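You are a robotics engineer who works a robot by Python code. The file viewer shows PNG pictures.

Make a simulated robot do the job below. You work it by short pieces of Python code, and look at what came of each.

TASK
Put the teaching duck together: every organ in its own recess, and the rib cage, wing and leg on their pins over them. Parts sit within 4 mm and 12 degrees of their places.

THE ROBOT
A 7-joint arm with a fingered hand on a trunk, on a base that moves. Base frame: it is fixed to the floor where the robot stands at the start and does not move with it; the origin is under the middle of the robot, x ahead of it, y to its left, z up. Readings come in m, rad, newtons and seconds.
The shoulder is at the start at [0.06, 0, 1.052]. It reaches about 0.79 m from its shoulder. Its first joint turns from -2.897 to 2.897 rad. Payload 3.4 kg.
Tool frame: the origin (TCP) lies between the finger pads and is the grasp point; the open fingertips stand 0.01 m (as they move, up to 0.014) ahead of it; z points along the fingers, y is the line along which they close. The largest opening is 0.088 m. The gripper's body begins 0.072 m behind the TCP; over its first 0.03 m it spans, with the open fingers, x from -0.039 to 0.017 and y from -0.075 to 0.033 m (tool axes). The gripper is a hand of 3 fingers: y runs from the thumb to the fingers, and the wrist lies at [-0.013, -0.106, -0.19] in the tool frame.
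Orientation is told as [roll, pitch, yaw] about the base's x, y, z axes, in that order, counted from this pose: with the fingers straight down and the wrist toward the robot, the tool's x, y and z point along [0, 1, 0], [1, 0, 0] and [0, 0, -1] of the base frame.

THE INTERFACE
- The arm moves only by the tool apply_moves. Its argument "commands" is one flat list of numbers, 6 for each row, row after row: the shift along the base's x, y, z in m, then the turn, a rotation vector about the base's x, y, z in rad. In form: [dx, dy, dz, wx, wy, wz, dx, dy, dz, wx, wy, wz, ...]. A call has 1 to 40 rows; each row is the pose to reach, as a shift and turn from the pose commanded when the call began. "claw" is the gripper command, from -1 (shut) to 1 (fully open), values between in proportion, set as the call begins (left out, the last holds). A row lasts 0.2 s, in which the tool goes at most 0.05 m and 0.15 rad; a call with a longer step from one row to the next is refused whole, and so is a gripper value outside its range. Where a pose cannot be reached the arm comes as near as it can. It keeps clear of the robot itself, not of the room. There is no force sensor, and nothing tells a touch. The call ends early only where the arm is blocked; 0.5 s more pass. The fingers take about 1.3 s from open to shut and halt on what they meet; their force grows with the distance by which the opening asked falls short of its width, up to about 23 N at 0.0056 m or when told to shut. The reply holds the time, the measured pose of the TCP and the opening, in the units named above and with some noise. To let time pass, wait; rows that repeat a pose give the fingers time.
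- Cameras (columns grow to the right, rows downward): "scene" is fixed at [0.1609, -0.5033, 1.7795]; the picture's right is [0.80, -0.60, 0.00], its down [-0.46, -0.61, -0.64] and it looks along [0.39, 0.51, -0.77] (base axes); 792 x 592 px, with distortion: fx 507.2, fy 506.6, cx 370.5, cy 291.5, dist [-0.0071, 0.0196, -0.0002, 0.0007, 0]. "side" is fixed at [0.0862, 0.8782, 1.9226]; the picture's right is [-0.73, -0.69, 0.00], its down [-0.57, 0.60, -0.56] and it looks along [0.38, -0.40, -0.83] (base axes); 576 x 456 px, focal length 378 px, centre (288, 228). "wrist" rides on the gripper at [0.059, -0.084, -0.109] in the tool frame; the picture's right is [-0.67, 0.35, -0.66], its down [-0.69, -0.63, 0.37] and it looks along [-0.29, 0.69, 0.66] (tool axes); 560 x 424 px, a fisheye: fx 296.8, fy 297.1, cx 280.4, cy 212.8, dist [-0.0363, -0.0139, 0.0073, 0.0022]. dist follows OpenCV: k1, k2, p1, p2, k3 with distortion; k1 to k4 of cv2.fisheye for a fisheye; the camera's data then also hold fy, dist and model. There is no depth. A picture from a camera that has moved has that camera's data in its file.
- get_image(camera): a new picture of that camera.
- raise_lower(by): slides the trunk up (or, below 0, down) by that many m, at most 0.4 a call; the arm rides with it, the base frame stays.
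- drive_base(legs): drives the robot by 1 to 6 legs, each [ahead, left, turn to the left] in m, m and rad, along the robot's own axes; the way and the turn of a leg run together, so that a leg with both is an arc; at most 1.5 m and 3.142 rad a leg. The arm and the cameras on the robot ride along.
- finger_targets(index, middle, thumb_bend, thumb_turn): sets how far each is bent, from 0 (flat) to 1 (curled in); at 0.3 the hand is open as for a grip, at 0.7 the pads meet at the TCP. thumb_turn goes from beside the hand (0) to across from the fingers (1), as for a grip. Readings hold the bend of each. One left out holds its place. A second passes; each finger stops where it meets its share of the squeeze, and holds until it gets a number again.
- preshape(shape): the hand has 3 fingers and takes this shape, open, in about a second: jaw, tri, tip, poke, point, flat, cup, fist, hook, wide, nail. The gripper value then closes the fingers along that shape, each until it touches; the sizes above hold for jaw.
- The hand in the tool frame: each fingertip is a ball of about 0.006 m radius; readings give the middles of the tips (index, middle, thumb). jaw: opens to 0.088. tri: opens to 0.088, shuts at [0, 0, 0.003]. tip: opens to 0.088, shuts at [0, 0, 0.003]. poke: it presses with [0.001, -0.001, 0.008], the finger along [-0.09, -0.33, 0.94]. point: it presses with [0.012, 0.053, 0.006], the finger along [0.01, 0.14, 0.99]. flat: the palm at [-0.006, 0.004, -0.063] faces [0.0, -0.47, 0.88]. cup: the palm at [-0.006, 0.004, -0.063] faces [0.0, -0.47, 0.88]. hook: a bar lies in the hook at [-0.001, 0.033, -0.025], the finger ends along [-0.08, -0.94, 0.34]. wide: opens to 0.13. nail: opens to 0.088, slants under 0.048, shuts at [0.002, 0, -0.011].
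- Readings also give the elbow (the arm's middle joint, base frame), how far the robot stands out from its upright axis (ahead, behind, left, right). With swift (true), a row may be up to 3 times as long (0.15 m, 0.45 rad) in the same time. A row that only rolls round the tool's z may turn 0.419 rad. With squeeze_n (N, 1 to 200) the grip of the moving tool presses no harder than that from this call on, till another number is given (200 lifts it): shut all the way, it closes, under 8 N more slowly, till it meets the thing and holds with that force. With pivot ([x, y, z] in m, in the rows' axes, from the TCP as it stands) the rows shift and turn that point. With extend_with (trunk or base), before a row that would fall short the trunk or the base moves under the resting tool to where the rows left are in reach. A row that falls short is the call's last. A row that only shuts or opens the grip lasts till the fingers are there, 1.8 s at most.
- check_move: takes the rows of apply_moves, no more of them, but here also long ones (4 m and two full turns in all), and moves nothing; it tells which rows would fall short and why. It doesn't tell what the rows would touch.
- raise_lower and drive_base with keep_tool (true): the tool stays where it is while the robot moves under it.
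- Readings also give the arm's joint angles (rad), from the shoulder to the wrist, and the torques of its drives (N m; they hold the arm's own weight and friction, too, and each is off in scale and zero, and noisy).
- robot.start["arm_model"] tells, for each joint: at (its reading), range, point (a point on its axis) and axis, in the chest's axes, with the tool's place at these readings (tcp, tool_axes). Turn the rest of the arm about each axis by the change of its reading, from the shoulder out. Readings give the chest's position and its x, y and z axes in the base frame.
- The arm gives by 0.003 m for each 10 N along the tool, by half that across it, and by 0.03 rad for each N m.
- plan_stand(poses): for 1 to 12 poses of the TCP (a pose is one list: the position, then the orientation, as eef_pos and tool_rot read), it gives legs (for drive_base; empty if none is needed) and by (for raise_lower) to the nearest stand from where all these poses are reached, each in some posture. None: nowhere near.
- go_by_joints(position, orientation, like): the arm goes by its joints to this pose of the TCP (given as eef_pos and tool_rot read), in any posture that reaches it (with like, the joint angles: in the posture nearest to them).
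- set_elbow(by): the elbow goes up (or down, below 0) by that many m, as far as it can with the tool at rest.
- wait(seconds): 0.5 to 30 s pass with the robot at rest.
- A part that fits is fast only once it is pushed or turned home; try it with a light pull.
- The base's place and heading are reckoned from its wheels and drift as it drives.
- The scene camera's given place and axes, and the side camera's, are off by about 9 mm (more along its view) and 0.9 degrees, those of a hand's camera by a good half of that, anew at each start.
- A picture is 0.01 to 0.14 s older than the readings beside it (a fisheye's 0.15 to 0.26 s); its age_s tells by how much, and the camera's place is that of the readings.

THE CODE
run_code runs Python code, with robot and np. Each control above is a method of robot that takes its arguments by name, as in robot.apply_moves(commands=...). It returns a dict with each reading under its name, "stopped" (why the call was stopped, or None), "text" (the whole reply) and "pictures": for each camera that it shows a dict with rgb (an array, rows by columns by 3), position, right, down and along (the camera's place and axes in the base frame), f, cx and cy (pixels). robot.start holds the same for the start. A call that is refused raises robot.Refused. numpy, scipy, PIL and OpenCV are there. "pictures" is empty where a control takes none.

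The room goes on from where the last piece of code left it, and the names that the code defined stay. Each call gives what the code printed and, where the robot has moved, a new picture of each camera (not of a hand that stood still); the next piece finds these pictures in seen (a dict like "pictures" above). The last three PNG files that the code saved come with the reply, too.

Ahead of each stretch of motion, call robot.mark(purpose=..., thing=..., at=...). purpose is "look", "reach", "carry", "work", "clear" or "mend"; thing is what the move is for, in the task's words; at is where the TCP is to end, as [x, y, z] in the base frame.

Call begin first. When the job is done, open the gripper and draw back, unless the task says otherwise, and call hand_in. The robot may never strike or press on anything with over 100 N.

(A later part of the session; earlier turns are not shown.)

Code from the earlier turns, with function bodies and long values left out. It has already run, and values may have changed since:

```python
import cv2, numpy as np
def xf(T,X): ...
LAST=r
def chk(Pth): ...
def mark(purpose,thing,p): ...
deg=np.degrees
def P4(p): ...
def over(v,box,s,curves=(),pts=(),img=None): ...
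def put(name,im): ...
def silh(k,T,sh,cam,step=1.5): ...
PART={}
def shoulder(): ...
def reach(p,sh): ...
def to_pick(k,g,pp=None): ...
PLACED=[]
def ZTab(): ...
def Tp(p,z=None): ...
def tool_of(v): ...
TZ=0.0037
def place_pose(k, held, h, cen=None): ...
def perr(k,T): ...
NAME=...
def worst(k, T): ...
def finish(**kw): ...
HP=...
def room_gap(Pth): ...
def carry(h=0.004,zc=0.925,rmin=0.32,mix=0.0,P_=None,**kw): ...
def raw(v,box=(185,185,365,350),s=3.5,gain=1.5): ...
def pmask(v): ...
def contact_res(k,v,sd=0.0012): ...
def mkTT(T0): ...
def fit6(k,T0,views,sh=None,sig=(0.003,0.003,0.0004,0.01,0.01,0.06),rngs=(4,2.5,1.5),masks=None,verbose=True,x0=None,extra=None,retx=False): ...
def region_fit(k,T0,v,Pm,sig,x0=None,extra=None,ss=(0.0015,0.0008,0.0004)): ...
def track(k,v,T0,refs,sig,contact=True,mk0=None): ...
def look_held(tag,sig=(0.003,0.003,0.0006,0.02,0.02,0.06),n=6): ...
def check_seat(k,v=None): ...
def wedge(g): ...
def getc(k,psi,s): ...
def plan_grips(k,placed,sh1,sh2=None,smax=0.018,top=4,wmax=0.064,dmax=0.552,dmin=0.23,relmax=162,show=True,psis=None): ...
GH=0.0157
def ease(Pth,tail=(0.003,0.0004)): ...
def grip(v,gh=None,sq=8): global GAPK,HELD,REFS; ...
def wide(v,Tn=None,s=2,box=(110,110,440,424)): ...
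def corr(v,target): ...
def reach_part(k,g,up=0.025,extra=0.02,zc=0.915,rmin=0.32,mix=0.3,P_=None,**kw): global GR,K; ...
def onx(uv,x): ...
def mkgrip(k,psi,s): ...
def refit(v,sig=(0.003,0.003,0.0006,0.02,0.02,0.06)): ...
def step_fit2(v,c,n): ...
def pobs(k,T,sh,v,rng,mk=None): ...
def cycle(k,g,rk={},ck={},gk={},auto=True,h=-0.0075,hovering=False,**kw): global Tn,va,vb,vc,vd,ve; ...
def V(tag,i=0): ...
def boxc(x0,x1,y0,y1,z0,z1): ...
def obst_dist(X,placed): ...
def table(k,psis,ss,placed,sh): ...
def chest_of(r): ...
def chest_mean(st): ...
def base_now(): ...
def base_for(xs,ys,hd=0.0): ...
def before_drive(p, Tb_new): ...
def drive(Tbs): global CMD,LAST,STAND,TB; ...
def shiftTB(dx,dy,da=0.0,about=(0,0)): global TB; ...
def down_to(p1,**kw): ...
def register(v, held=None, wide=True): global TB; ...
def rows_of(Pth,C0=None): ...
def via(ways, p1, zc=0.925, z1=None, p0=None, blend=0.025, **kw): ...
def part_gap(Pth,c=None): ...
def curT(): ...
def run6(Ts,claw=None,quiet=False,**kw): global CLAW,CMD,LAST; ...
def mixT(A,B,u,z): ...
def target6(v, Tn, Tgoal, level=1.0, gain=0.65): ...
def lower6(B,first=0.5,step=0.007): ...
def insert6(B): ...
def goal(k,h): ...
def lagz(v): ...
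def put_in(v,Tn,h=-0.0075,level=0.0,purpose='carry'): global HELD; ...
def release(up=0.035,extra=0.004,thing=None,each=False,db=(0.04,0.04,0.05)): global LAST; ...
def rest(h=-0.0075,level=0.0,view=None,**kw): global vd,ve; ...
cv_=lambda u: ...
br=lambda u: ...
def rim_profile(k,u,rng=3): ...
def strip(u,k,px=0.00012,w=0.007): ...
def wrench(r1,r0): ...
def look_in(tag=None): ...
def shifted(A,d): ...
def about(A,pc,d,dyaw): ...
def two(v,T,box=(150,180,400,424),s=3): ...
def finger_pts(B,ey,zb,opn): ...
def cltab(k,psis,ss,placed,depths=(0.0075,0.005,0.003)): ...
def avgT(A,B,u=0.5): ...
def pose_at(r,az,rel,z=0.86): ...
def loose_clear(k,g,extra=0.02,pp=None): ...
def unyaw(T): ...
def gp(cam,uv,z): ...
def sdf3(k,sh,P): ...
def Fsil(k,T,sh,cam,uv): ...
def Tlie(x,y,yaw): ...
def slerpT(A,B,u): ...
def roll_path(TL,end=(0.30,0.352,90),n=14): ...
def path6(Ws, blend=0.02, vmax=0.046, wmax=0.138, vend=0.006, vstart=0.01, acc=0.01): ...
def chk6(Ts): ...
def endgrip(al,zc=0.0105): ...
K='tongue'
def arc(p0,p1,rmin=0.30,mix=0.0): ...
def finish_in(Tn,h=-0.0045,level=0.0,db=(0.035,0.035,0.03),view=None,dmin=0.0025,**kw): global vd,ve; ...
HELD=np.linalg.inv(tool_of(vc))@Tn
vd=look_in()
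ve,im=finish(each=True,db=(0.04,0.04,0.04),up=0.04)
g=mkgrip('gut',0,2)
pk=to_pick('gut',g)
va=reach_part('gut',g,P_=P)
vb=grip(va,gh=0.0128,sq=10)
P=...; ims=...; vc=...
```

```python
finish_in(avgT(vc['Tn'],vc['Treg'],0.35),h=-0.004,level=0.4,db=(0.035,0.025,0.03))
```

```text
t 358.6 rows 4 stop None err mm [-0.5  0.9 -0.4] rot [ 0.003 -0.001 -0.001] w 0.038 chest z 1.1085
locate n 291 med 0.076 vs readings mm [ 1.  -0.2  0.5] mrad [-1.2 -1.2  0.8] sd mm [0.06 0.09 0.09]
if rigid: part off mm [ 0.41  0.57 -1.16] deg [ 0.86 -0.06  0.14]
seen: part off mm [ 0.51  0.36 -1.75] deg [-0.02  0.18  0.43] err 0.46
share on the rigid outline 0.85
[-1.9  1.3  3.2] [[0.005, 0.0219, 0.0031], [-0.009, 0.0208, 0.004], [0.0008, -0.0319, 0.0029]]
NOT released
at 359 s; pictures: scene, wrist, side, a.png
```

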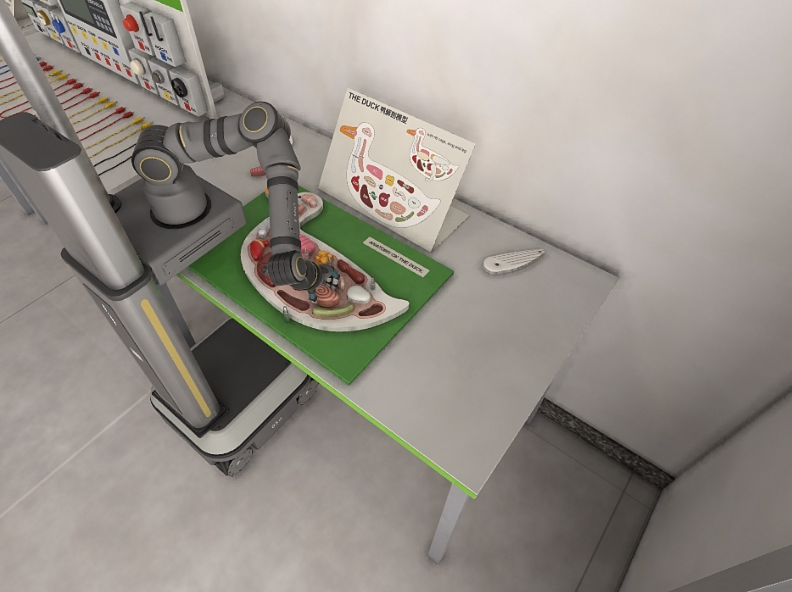

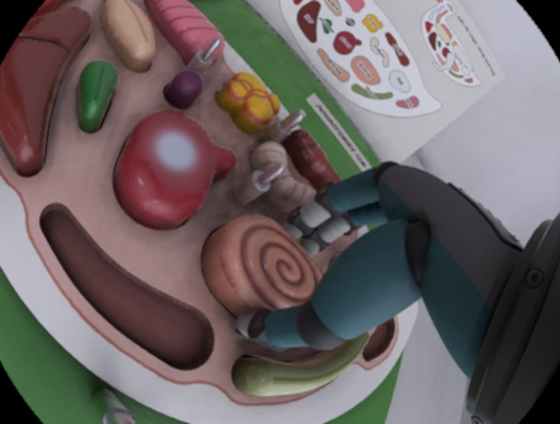

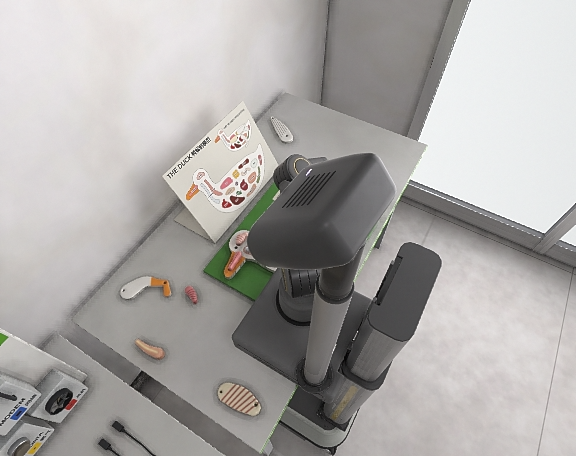

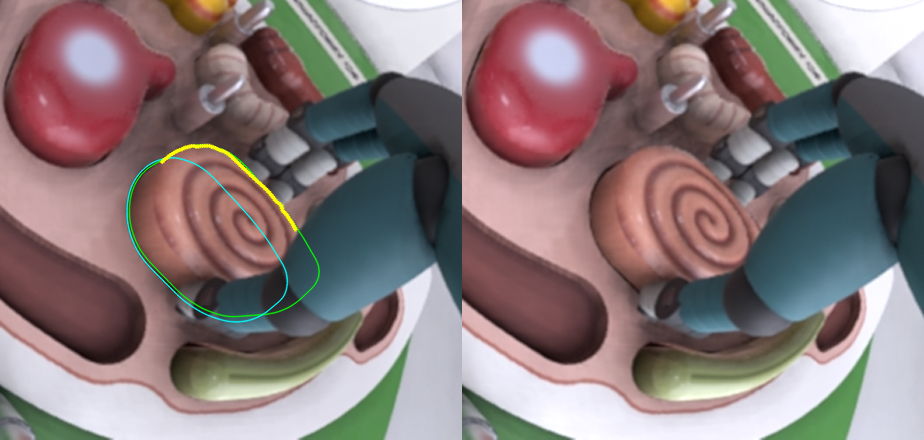

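```python
A=curT(); r0=LAST; u0=vd; dd=np.array([-0.0008,-0.0003,0]); mark('carry',NAME[K],shifted(A,dd+[0,0,-0.002])[:3,3]); run6([shifted(A,dd+[0,0,-0.0012]),shifted(A,dd+[0,0,-0.002]),shifted(A,dd+[0,0,-0.002])]); print(wrench(LAST,r0)[0],LAST['fingertips'])
vd=look_in()
box=(185,190,345,350)
put('a.png',np.hstack([over(u,box,3.5,[(silh(K,tool_of(u)@HELD,PART[K]['sh'],u['cam'])[0],(0,0,255),True)],img=np.clip(u['img']*1.4,0,255).astype(np.uint8)) for u in(vc,u0,vd)]))
```

```text
t 359.3 rows 3 stop None err mm [-0.7 -0.8  0.1] rot [ 0.003 -0.001 -0.001] w 0.0378 chest z 1.1085
[ 0.8 -0.5 -0.8] [[0.005, 0.0219, 0.0031], [-0.009, 0.0208, 0.004], [0.0008, -0.0316, 0.0032]]
locate n 290 med 0.079 vs readings mm [ 1.1 -0.1 -0.3] mrad [-1.5 -0.7  0.7] sd mm [0.06 0.08 0.08]
if rigid: part off mm [-0.26  0.21 -4.51] deg [ 0.86 -0.09  0.13]
seen: part off mm [-0.11  0.3  -4.76] deg [ 1.01 -0.57  0.29] err 0.41
at 359 s; pictures: scene, wrist, side, a.png
```

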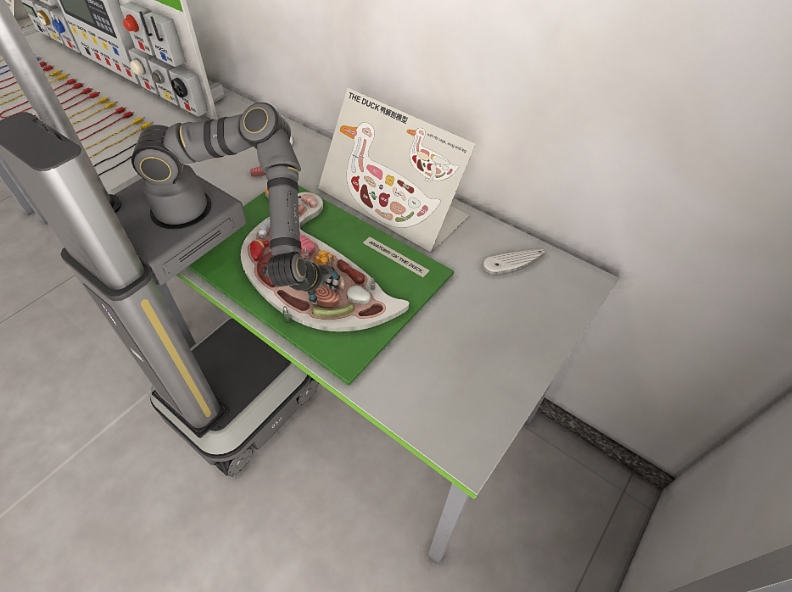

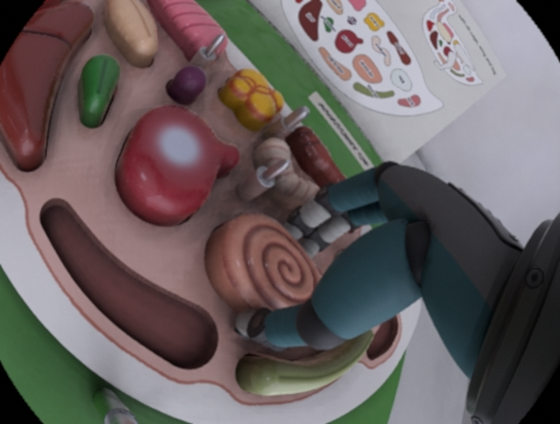

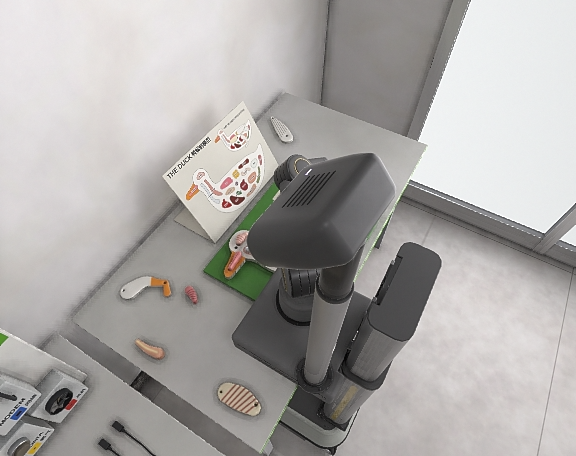

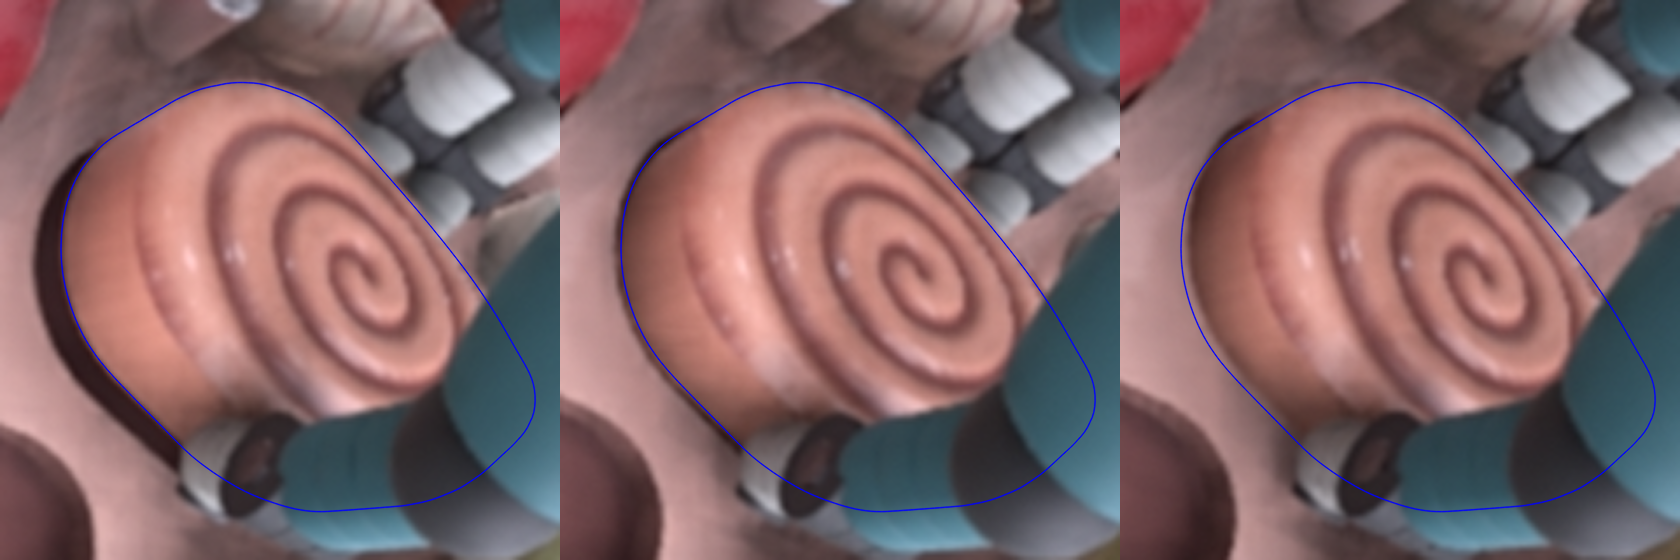

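```python
ve,im=finish(each=True,db=(0.035,0.025,0.03),up=0.042); put('a.png',im)
cltab('duodenum',[175,180,185],[-16,-12,-8,-4,0],PLACED,depths=(0.0075,))
cltab('duodenum',[-5,0,5],[4,8,12],PLACED,depths=(0.0075,))
```

```text
opened [ 0.005   0.0011 -0.0032]
t 362.1 rows 5 stop None err mm [-0.2 -0.1 -0.9] rot [-0.004  0.005  0.001] w 0.0448 chest z 1.1085
SEAT gut part off mm [-0.04 -0.18 -8.46] deg [-0.39 -0.76  0.18] err 0.66
duodenum 175 -16 w 18.4 fx -0.24 tq -5.5 dy 0.1 [21.4 35.   3.6]
duodenum 175 -12 w 19.4 fx -0.24 tq -6.2 dy -0.3 [17.4 31.1  4.8]
duodenum 175 -8 w 20.3 fx -0.25 tq -7.8 dy -0.7 [13.5 27.3  6.3]
duodenum 175 -4 w 21.4 fx -0.30 tq -9.4 dy -1.1 [ 9.5 23.4  7.9]
duodenum 175 0 w 22.6 fx -0.28 tq -10.1 dy -1.4 [ 5.6 19.4  9.9]
duodenum 180 -16 w 18.1 fx -0.23 tq -2.8 dy 1.1 [17.7 31.6  3.1]
duodenum 180 -12 w 19.0 fx -0.22 tq -3.6 dy 0.7 [13.8 27.6  4.1]
duodenum 180 -8 w 19.8 fx -0.22 tq -4.7 dy 0.3 [ 9.8 23.6  5.5]
duodenum 180 -4 w 20.8 fx -0.27 tq -6.1 dy 0.1 [ 6.  19.6  7. ]
duodenum 180 0 w 21.9 fx -0.26 tq -7.0 dy -0.3 [ 2.2 15.6  8.7]
duodenum 185 -16 w 18.0 fx -0.22 tq -0.2 dy 2.2 [14.2 28.   2.8]
duodenum 185 -12 w 18.8 fx -0.19 tq -1.1 dy 1.8 [10.2 23.9  3.5]
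duodenum 185 -8 w 19.6 fx -0.20 tq -1.8 dy 1.4 [ 6.3 19.9  4.7]
duodenum 185 -4 w 20.5 fx -0.24 tq -3.0 dy 1.2 [ 2.5 15.9  6. ]
duodenum 185 0 w 21.4 fx -0.24 tq -4.2 dy 0.8 [-1.2 11.9  7.6]
duodenum -5 4 w 22.3 fx 0.25 tq -9.8 dy -5.1 [ 5.5  5.8 14.6]
duodenum -5 8 w 21.3 fx 0.26 tq -8.2 dy -4.6 [ 4.   9.1 18.4]
duodenum -5 12 w 20.3 fx 0.26 tq -7.7 dy -4.1 [ 2.9  6.8 22.3]
duodenum 0 4 w 21.6 fx 0.21 tq -6.4 dy -3.6 [ 4.6  7.7 11.6]
duodenum 0 8 w 20.8 fx 0.23 tq -5.3 dy -3.1 [ 3.3  7.6 15.3]
duodenum 0 12 w 19.8 fx 0.24 tq -4.7 dy -2.6 [ 2.4  5.6 19.1]
duodenum 5 4 w 21.3 fx 0.20 tq -3.2 dy -2.2 [3.9 8.4 8.7]
duodenum 5 8 w 20.5 fx 0.21 tq -2.7 dy -1.7 [ 2.8  6.2 12.4]
duodenum 5 12 w 19.6 fx 0.22 tq -1.6 dy -1.2 [ 2.1  4.4 16.1]
at 362 s; pictures: scene, wrist, side, a.png
```

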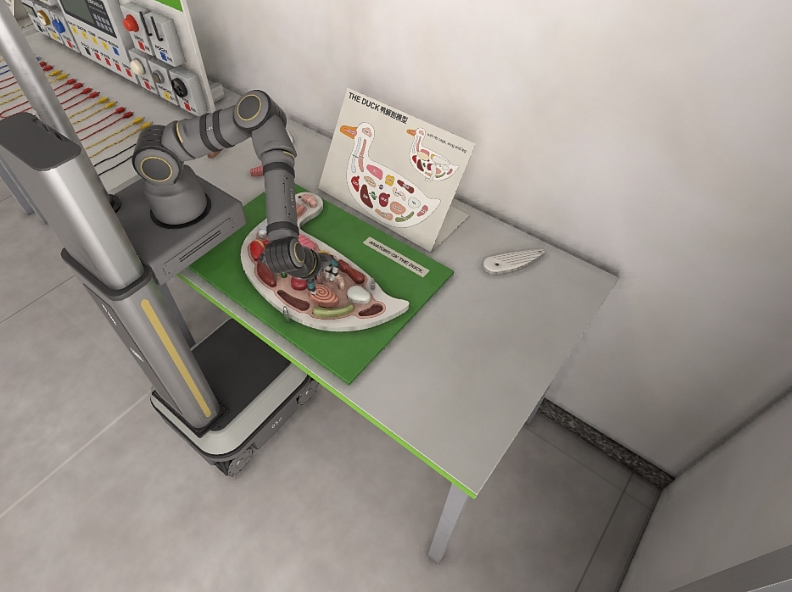

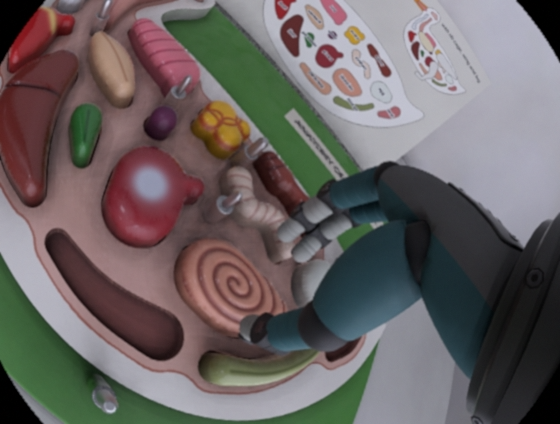

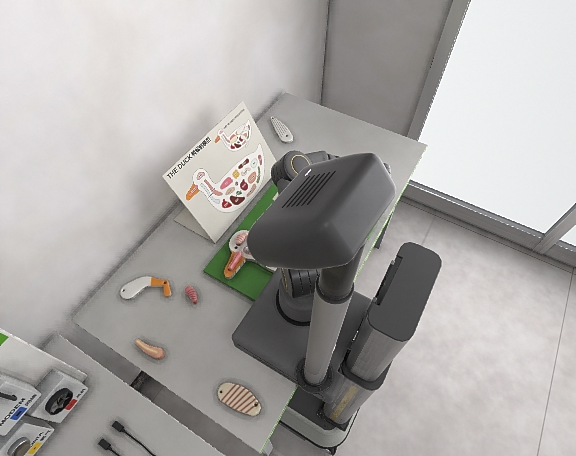

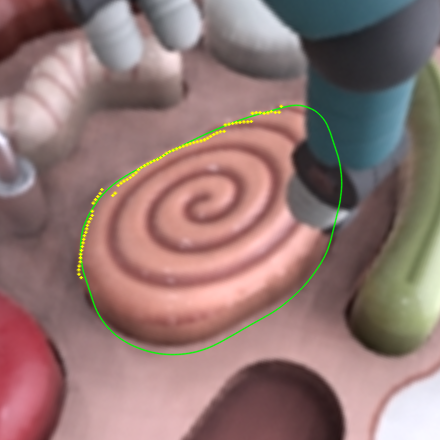

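```python
u=V('R4')
for nm,uv in (('frame foot',(135,116)),('module corner',(103,60)),('table edge',(200,188)),('table edge2',(20,122))): print(nm,gp(u['cam'],uv,0.80).round(3))
cltab('duodenum',[8,12,16],[-4,-1,2],PLACED,depths=(0.0075,))
g=mkgrip('duodenum',11,0); pk=to_pick('duodenum',g); pk[2]=ZTab()+GH+TZ+0.025; print(pk,deg(pk[3]),xf(P4(pk),HP)[6:].round(3),reach(pk,shoulder()))
P=via([(0.30,0.02,-5),(0.41,0.2,-20),(0.43,0.40,-48)],pk,zc=0.915,z1=0.885); print(len(P),room_gap(P),min(reach(p,shoulder())[0] for p in P),chk(ease(P))[:200])
```

```text
frame foot [0.541 0.739 0.8  ]
module corner [0.485 0.795 0.8  ]
table edge [0.616 0.687 0.8  ]
table edge2 [0.439 0.695 0.8  ]
duodenum 8 -4 w 22.9 fx 0.23 tq -3.8 dy -2.1 [6.3 4.  0.9]
duodenum 8 -1 w 22.2 fx 0.22 tq -2.8 dy -1.8 [5.2 6.6 3. ]
duodenum 8 2 w 21.6 fx 0.21 tq -1.6 dy -1.6 [4.1 8.7 5.4]
duodenum 12 -4 w 22.7 fx 0.21 tq -1.3 dy -1.0 [ 5.6  5.6 -0.5]
duodenum 12 -1 w 22.1 fx 0.19 tq -0.2 dy -0.8 [4.6 8.1 1.3]
duodenum 12 2 w 21.6 fx 0.19 tq 0.8 dy -0.5 [3.6 7.6 3.4]
duodenum 16 -4 w 22.8 fx 0.19 tq 1.2 dy 0.0 [ 5.1  7.1 -1.5]
duodenum 16 -1 w 22.2 fx 0.17 tq 2.3 dy 0.3 [ 4.1  8.2 -0.1]
duodenum 16 2 w 21.7 fx 0.17 tq 3.1 dy 0.6 [3.2 6.6 1.7]
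[ 0.418   0.5946  0.8452 -1.366 ] -78.26659353157088 [[0.391 0.66  0.985]
 [0.384 0.696 1.035]
 [0.463 0.696 0.96 ]] (np.float64(0.5143366801885905), np.float64(-2.310271528157223), np.float64(0.9442617767112146))
22 (np.float64(0.0652897950104919), np.float64(0.2017023324025425)) 0.22926040707207174 would fall short: row 11, 12, 13, 14 (row 11: joint 4 at its end (1 is at the shoulder); short by 0.045 m and 0.087 rad; another posture of the arm reaches the last pose; with extend_with the robot lo
at 362 s; pictures: scene, wrist, side
```

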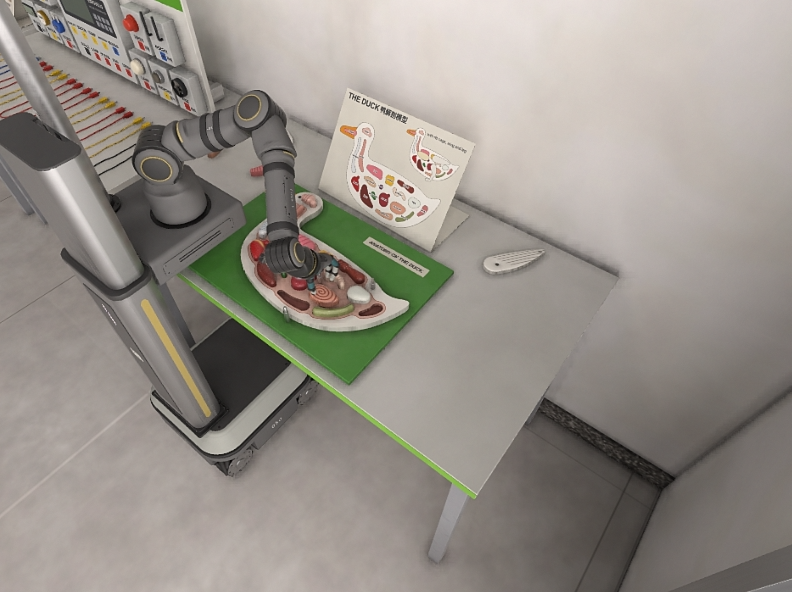

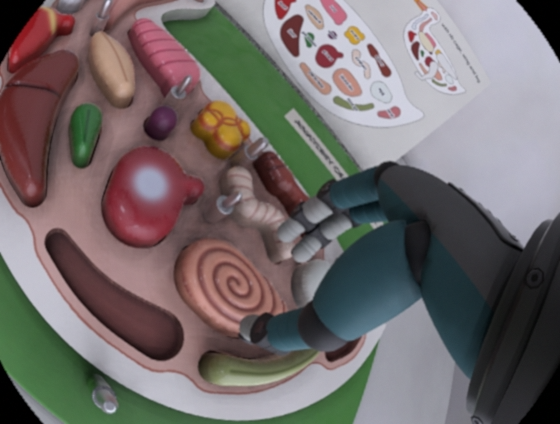

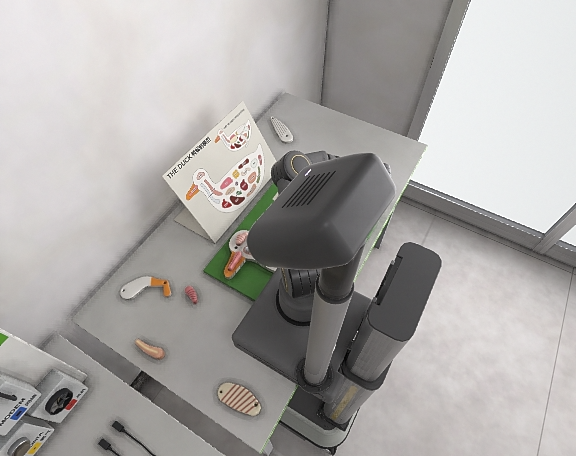

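```python
g=mkgrip('duodenum',7,2.5); pk=to_pick('duodenum',g); pk[2]=ZTab()+GH+TZ+0.025
P=via([(0.31,0.0,0),(0.43,0.18,-10),(0.465,0.40,-44)],pk,zc=0.915,z1=0.885); print(len(P),room_gap(P),min(reach(p,shoulder())[0] for p in P))
va=reach_part('duodenum',g,P_=P)
put('a.png',over(va,(110,110,440,424),2,[(silh(K,Tp(va['x']),va['x'][3:7],va['cam'])[0],(0,255,0),True)]))
```

```text
23 (np.float64(0.03962993769475118), np.float64(0.1803159665422074)) 0.25730675409896714
gap to card 0.040, wall 0.180
t 368.2 rows 25 stop None err mm [-0.1 -1.2 -0.6] rot [-0.002 -0.003  0.004] w 0.0419 q [-1.152, 1.14, -0.394, 1.129, -0.101, 1.374, 2.372] chest z 1.1088
locate n 11 med 0.258 vs readings mm [ 0.1  0.2 -0.4] mrad [ 1.3 -0.1  0.4] sd mm [0.83 0.85 0.77]
seen duodenum shift mm [ 0.9 -0.7] deg -0.3 err 0.12 n 178 [ 1.5 18.3  8.2  8.3]
at 368 s; pictures: scene, wrist, side, a.png
```

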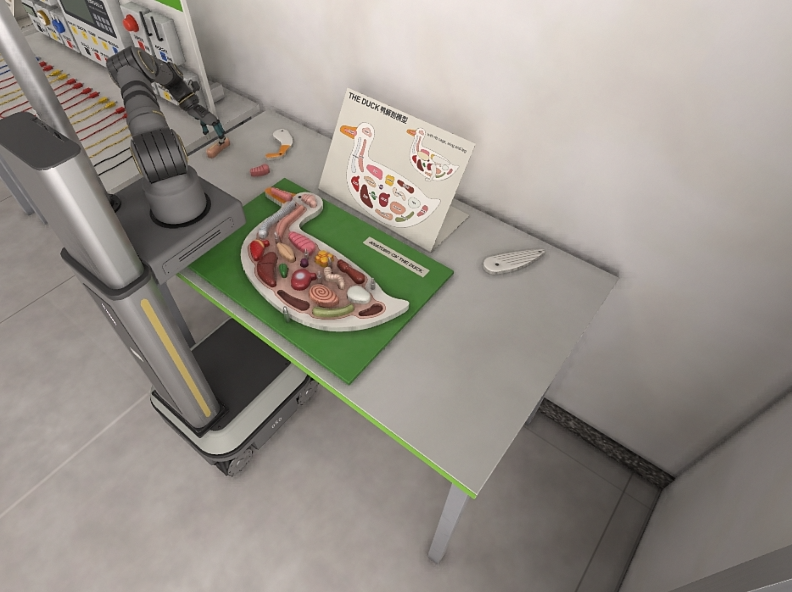

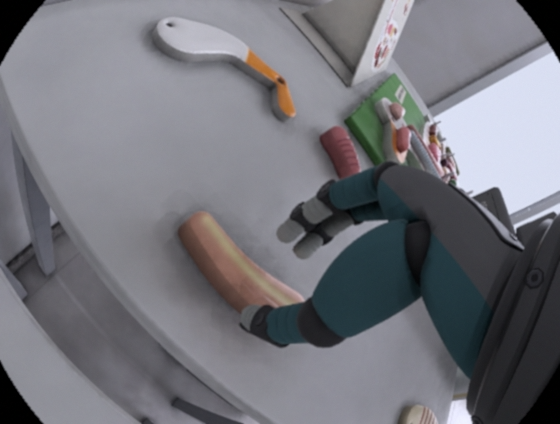

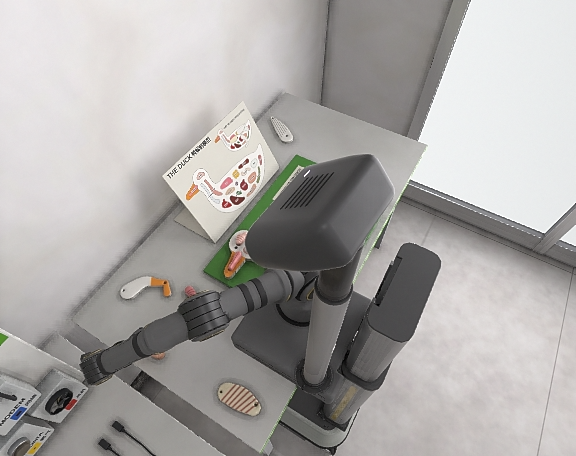

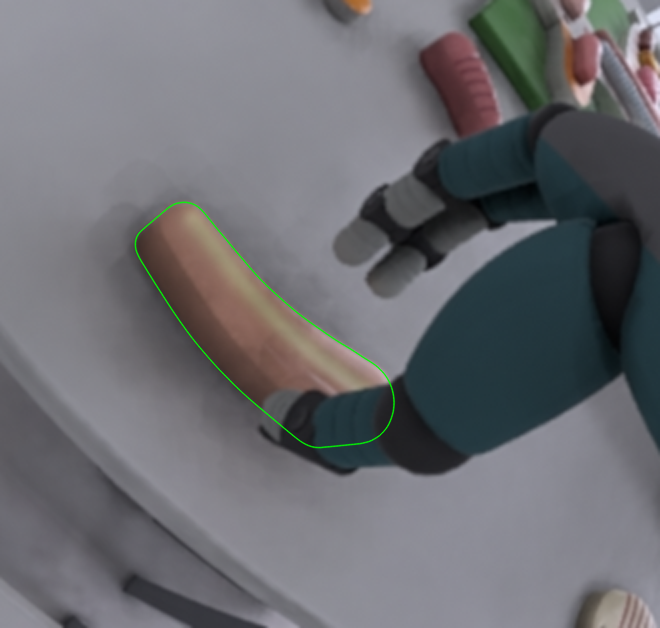

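```python
vb=grip(va,gh=0.013,sq=7); ims=[wide(vb,s=1.5)]
try:
    assert vb['e']<0.5 and LAST['width']>g['w']-0.009
    pl=place_pose(K,HELD,0.022); P=via([(0.46,0.40,-46),(0.425,0.19,-14),(0.29,0.02,2)],pl,zc=0.875,z1=0.912); print(room_gap(P),part_gap(P),min(reach(p,shoulder())[0] for p in P)); assert min(part_gap(P))>0.015
    print([(round(p[0],2),round(p[1],2),round(p[2],3)) for p in P])
    vc,Tn=carry(h=0.022,P_=P); ims+=[wide(vc,s=1.5),raw(vc,(110,110,440,424),1.5,1.3)]
finally: put('a.png',np.hstack(ims))
```

```text
t 371.2 rows 1 stop None err mm [-0.7 -1.1 -1.2] rot [-0.     0.003 -0.001] w 0.0159 q [-1.133, 1.218, -0.38, 1.08, -0.082, 1.353, 2.393] chest z 1.1088
[[0.0053, 0.0115, 0.0045], [-0.0085, 0.0152, 0.0028], [-0.0001, -0.0153, 0.0033]]
locate n 0 med 0.000 vs readings mm [0. 0. 0.] mrad [0. 0. 0.] sd mm [0.88 0.86 0.84]
fit6 duodenum d mm [-0.48  1.56 -0.08] deg [-0.11 -0.    0.36] err 0.21 n 167 sd [0.08 0.17 0.19 0.21 0.21 0.23]
tips gap, height [-1.9 -0.2 -3.9] [10.4 12.1 11.7] share 0.92
(np.float64(0.043053470521280085), np.float64(0.18648363795569403)) (0.065, 0.199) 0.25060911930958474
[(np.float64(0.42), np.float64(0.59), np.float64(0.831)), (np.float64(0.42), np.float64(0.59), np.float64(0.855)), (np.float64(0.43), np.float64(0.57), np.float64(0.875)), (np.float64(0.44), np.float64(0.54), np.float64(0.876)), (np.float64(0.45), np.float64(0.5), np.float64(0.877)), (np.float64(0.45), np.float64(0.46), np.float64(0.878)), (np.float64(0.46), np.float64(0.41), np.float64(0.88)), (np.float64(0.46), np.float64(0.37), np.float64(0.883)), (np.float64(0.46), np.float64(0.33), np.float64(0.885)), (np.float64(0.45), np.float64(0.28), np.float64(0.888)), (np.float64(0.44), np.float64(0.24), np.float64(0.89)), (np.float64(0.43), np.float64(0.2), np.float64(0.893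)), (np.float64(0.41), np.float64(0.16), np.float64(0.896)), (np.float64(0.39), np.float64(0.12), np.float64(0.899)), (np.float64(0.36), np.float64(0.08), np.float64(0.902)), (np.float64(0.33), np.float64(0.05), np.float64(0.904)), (np.float64(0.29), np.float64(0.02), np.float64(0.906)), (np.float64(0.26), np.float64(-0.0), np.float64(0.908)), (np.float64(0.22), np.float64(-0.02), np.float64(0.91)), (np.float64(0.18), np.float64(-0.04), np.float64(0.911)), (np.float64(0.14), np.float64(-0.05), np.float64(0.912)), (np.float64(0.11), np.float64(-0.06), np.float64(0.903)), (np.float64(0.11), np.float64(-0.07), np.float64(0.882)), (np.float64(0.11), np.float64(-0.07), np.float64(0.87))]
t 377.3 rows 26 stop None err mm [ 0.6 -1.5 -0.7] rot [ 0.    -0.006 -0.001] w 0.0152 q [0.845, 1.182, -1.164, 1.913, -1.583, -1.679, 0.375] chest z 1.1082
[[0.0053, 0.0115, 0.0045], [-0.0092, 0.014, 0.0032], [-0.0001, -0.0153, 0.0033]]
fit6 duodenum d mm [ 0.32  0.13 -0.16] deg [-0.24 -1.2  -0.74] err 0.23 n 190 sd [0.32 0.11 0.4  0.37 0.58 0.28]
locate n 217 med 0.087 vs readings mm [ 0.1 -0.4 -0. ] mrad [ 0.3  0.  -1.2] sd mm [0.1  0.14 0.14]
in hand moved mm [-0.   0.7  0.2] deg [-1.2 -0.4  0.7] err 0.23 share 0.85 tips [-2.4 -1.8 -3.5] [10.4 11.6 12.2]
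part off mm [ 1.24 -1.77 20.86] deg [-0.16 -1.64 -0.94] worst 2.0
 region: part off mm [ 0.26 -1.59 20.92] deg [-0.43 -0.69 -1.67]
at 377 s; pictures: scene, wrist, side, a.png
```

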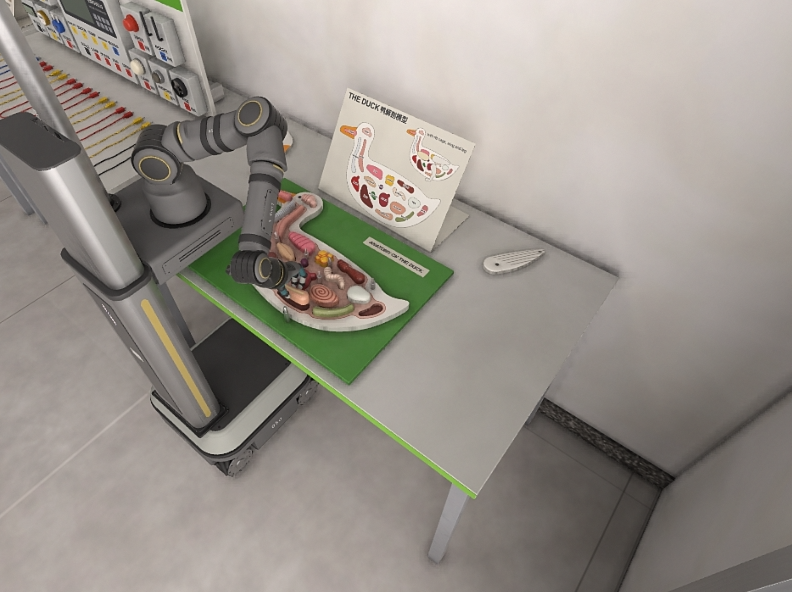

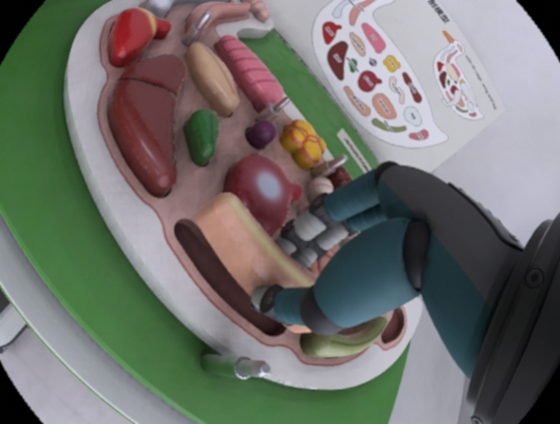

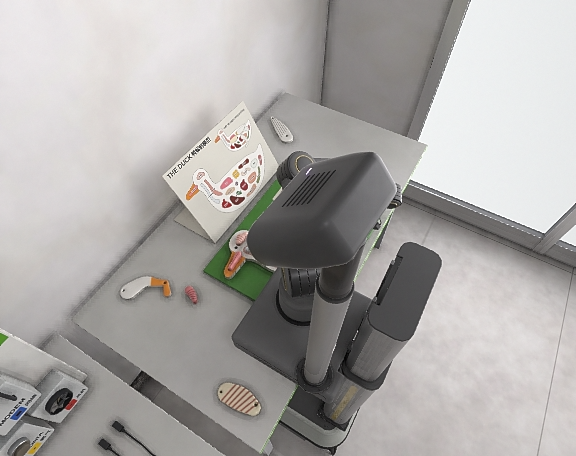

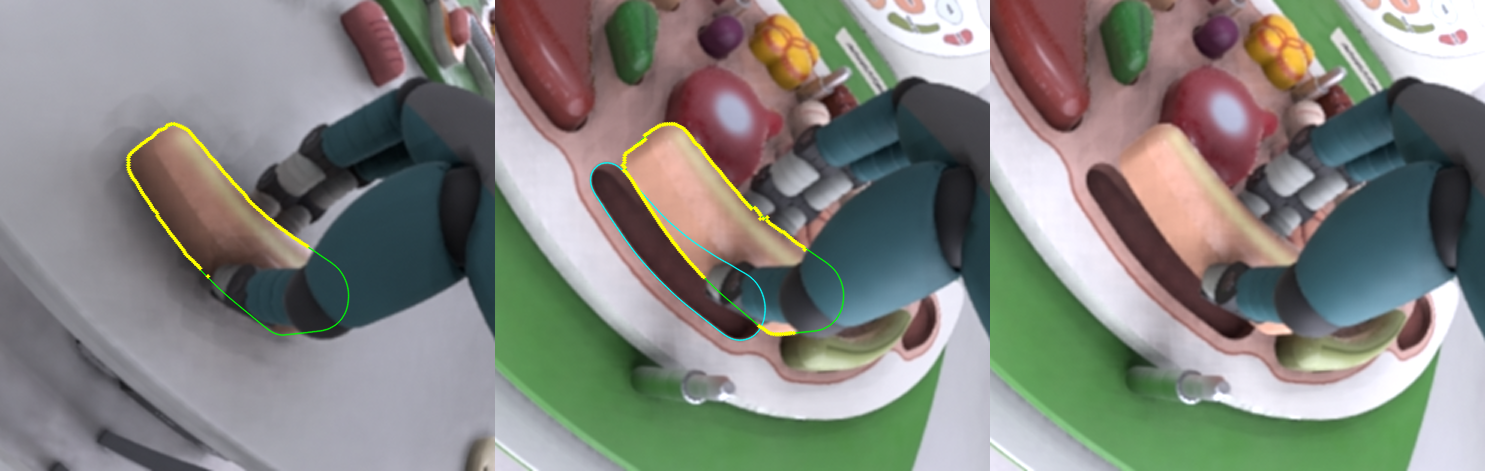

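```python
Tn=avgT(vc['Tn'],vc['Treg'],0.25); HELD=np.linalg.inv(tool_of(vc))@Tn
B=target6(vc,Tn,goal(K,0.003),level=0.0); mark('carry',NAME[K],B[:3,3]); r=run6(lower6(B)); print(r['fingertips'])
vc,Tn=look_held('over duodenum',(0.0015,0.0015,0.0005,0.015,0.015,0.03)); put('b.png',np.hstack([wide(vc,s=1.5),raw(vc,(110,110,440,424),1.5,1.3)]))
Tr=tool_of(vc)@HELD; print('rigid',*perr(K,Tr)); Tn=avgT(Tn,Tr,0.5)
if worst(K,Tn)<2 and vc['share']>0.6: finish_in(Tn,h=-0.0048,level=0.0,db=(0.025,0.035,0.03))
```

```text
t 378.2 rows 4 stop None err mm [ 0.5 -1.5 -1.6] rot [ 0.005  0.001 -0.004] w 0.0152 chest z 1.1082
[[0.0053, 0.0115, 0.0045], [-0.0092, 0.014, 0.0032], [-0.0001, -0.0153, 0.0033]]
fit6 duodenum d mm [0.08 0.14 0.01] deg [ 0.01 -0.75  0.01] err 0.23 n 191 sd [0.27 0.1  0.35 0.36 0.49 0.26]
locate n 151 med 0.066 vs readings mm [0.5 0.  1.4] mrad [ 0.2 -0.6 -2.1] sd mm [0.14 0.57 0.17]
in hand moved mm [ 0.1  0.3 -0. ] deg [-0.7 -0.1 -0. ] err 0.23 share 0.89 tips [-2.4 -1.7 -3.6] [10.3 11.4 12.3]
part off mm [0.83 1.16 4.28] deg [ 0.22 -1.89 -0.19] worst 1.5
 region: part off mm [0.04 1.27 4.31] deg [ 0.63 -0.74 -0.45]
rigid part off mm [0.55 1.01 4.27] deg [ 0.2  -1.14 -0.21]
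t 379.5 rows 4 stop None err mm [-0.8 -0.8 -1.7] rot [ 0.005  0.001 -0.001] w 0.0152 chest z 1.1082
locate n 106 med 0.067 vs readings mm [1.2 0.6 0.7] mrad [-0.6 -2.6 -1.4] sd mm [0.31 0.64 0.5 ]
if rigid: part off mm [ 0.34  0.64 -4.34] deg [ 0.11 -1.59  0.27]
seen: part off mm [ 0.77  0.69 -4.69] deg [-1.58 -2.45  1.36] err 0.27
share on the rigid outline 0.46
[ 0.7 -0.1 -1.4] [[0.0053, 0.0115, 0.0045], [-0.0092, 0.014, 0.0032], [-0.0001, -0.0153, 0.0033]]
NOT released
at 379 s; pictures: scene, wrist, side, b.png, a.png
```

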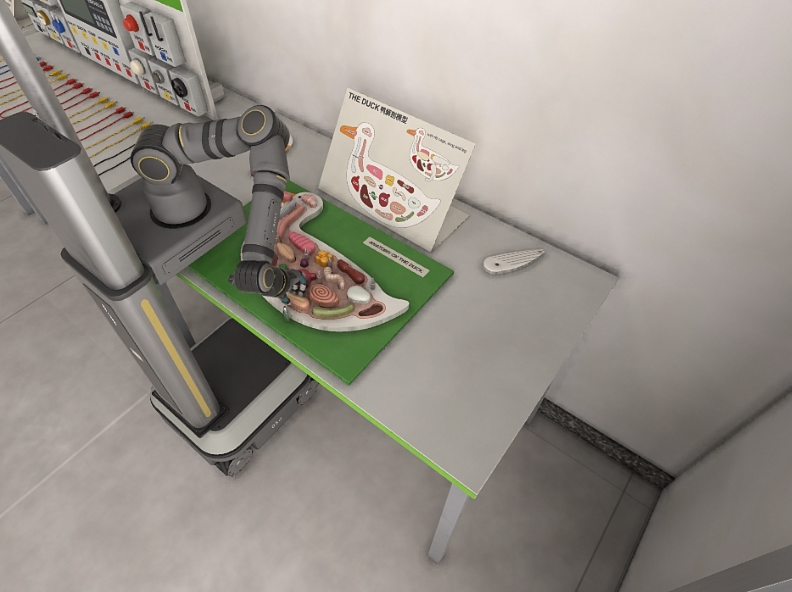

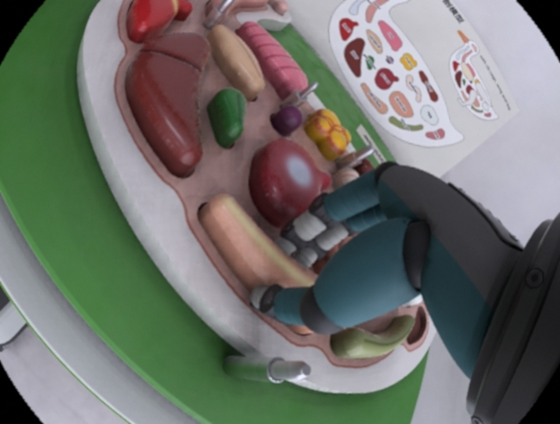

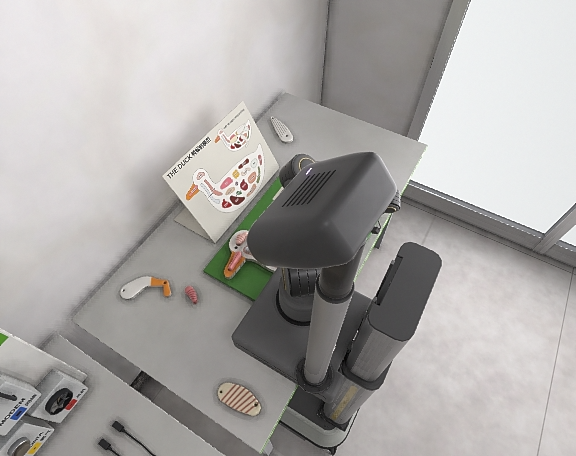

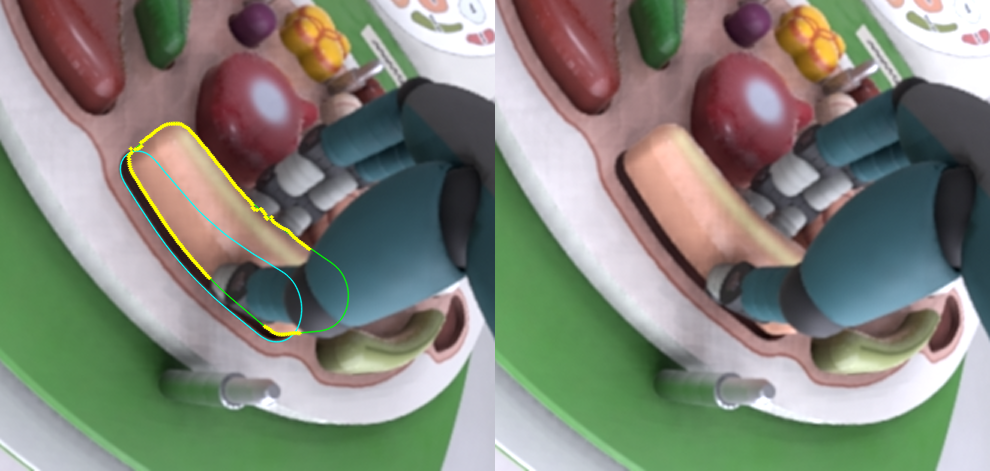

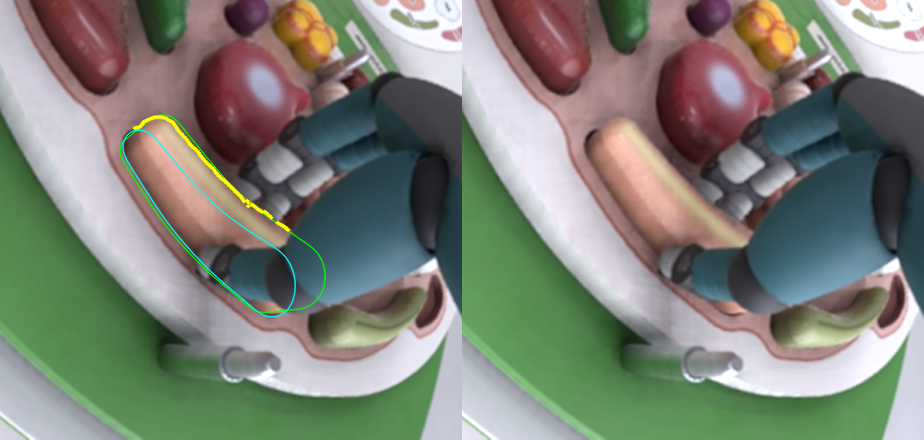

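```python
box=(180,180,345,345)
put('a.png',np.hstack([over(u,box,3.6,[(silh(K,tool_of(u)@HELD,PART[K]['sh'],u['cam'])[0],(0,0,255),True)] if j else [],img=np.clip(u['img']*1.3,0,255).astype(np.uint8)) for u,j in((vc,1),(vd,1),(vd,0))]))
```

```text
at 379 s; pictures: a.png
```

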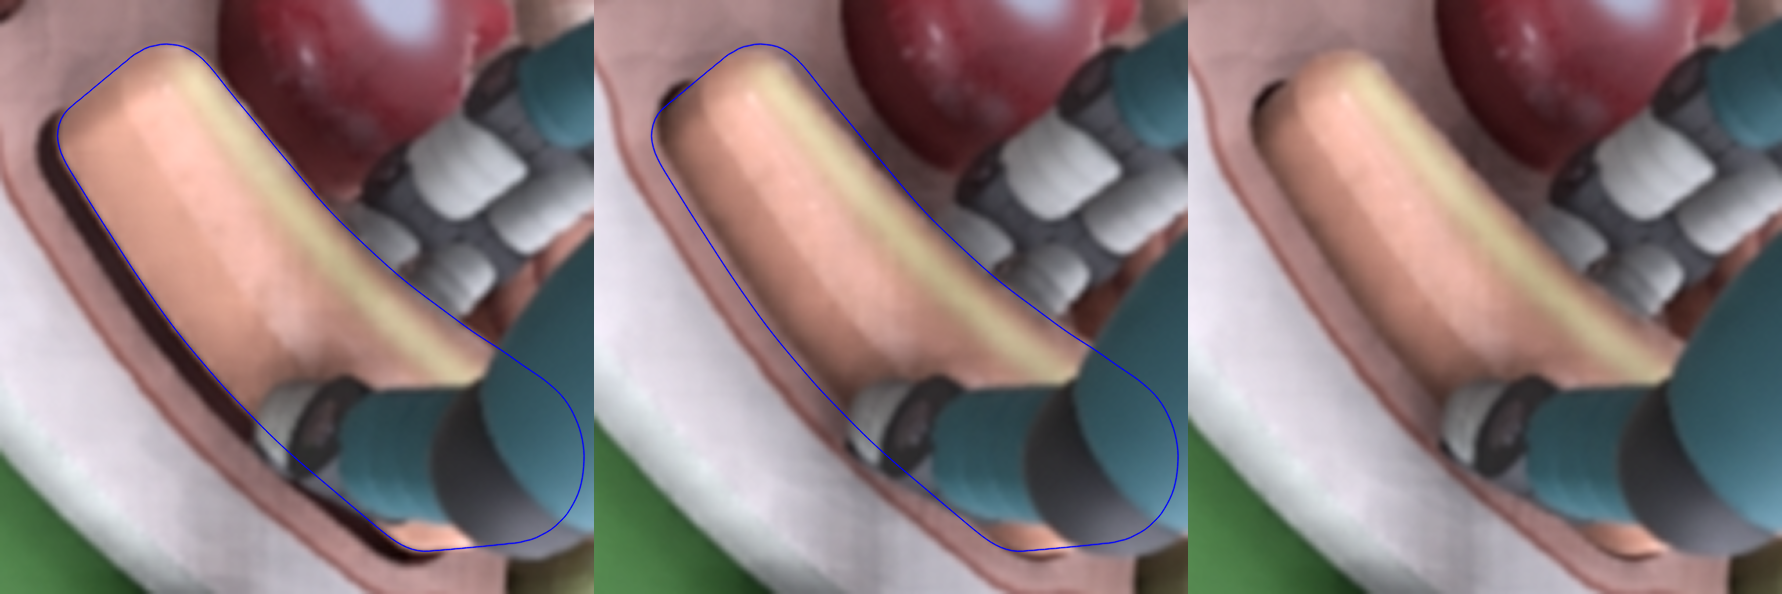

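```python
ve,im=finish(each=True,db=(0.025,0.035,0.03),up=0.045); put('a.png',np.hstack([im,cv2.resize(raw(ve,(150,190,370,410),2,1.3),(440,440))]))
cltab('cloaca',[-135,-130,-125],[9,11,13],PLACED,depths=(0.0075,0.005))
```

```text
opened [ 0.0022  0.0037 -0.0034]
t 382.0 rows 5 stop None err mm [-1.8 -0.1 -0.8] rot [ 0.005 -0.    -0.001] w 0.0186 chest z 1.1082
SEAT duodenum part off mm [-0.31 -0.25 -7.71] deg [-1.34 -0.19  0.41] err 0.27
cloaca -135 9 w 28.9 fx 0.07 tq -13.1 dy -4.3 [39.8 38.5  3.5] [39.8 38.5  4.7]
cloaca -135 11 w 28.6 fx 0.23 tq -11.6 dy -4.9 [39.9 38.8  5.1] [39.9 38.8  6.3]
cloaca -135 13 w 28.0 fx 0.36 tq -9.8 dy -5.5 [40.  39.   6.8] [40.  39.1  7.9]
cloaca -130 9 w 27.8 fx -0.02 tq -12.2 dy -3.4 [39.8 38.8  1.5] [39.9 38.8  2.8]
cloaca -130 11 w 27.7 fx 0.13 tq -10.5 dy -4.0 [39.9 39.   2.9] [40.  39.   4.2]
cloaca -130 13 w 27.3 fx 0.24 tq -8.5 dy -4.5 [40.1 39.2  4.5] [40.1 39.2  5.7]
cloaca -125 9 w 26.8 fx -0.11 tq -11.2 dy -2.5 [39.9 38.9 -0.2] [39.9 39.   1.3]
cloaca -125 11 w 26.9 fx 0.02 tq -9.2 dy -3.0 [40.  39.1  1. ] [40.  39.2  2.4]
cloaca -125 13 w 26.7 fx 0.15 tq -7.3 dy -3.5 [40.2 39.4  2.4] [40.2 39.4  3.7]
at 382 s; pictures: scene, wrist, side, a.png
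```

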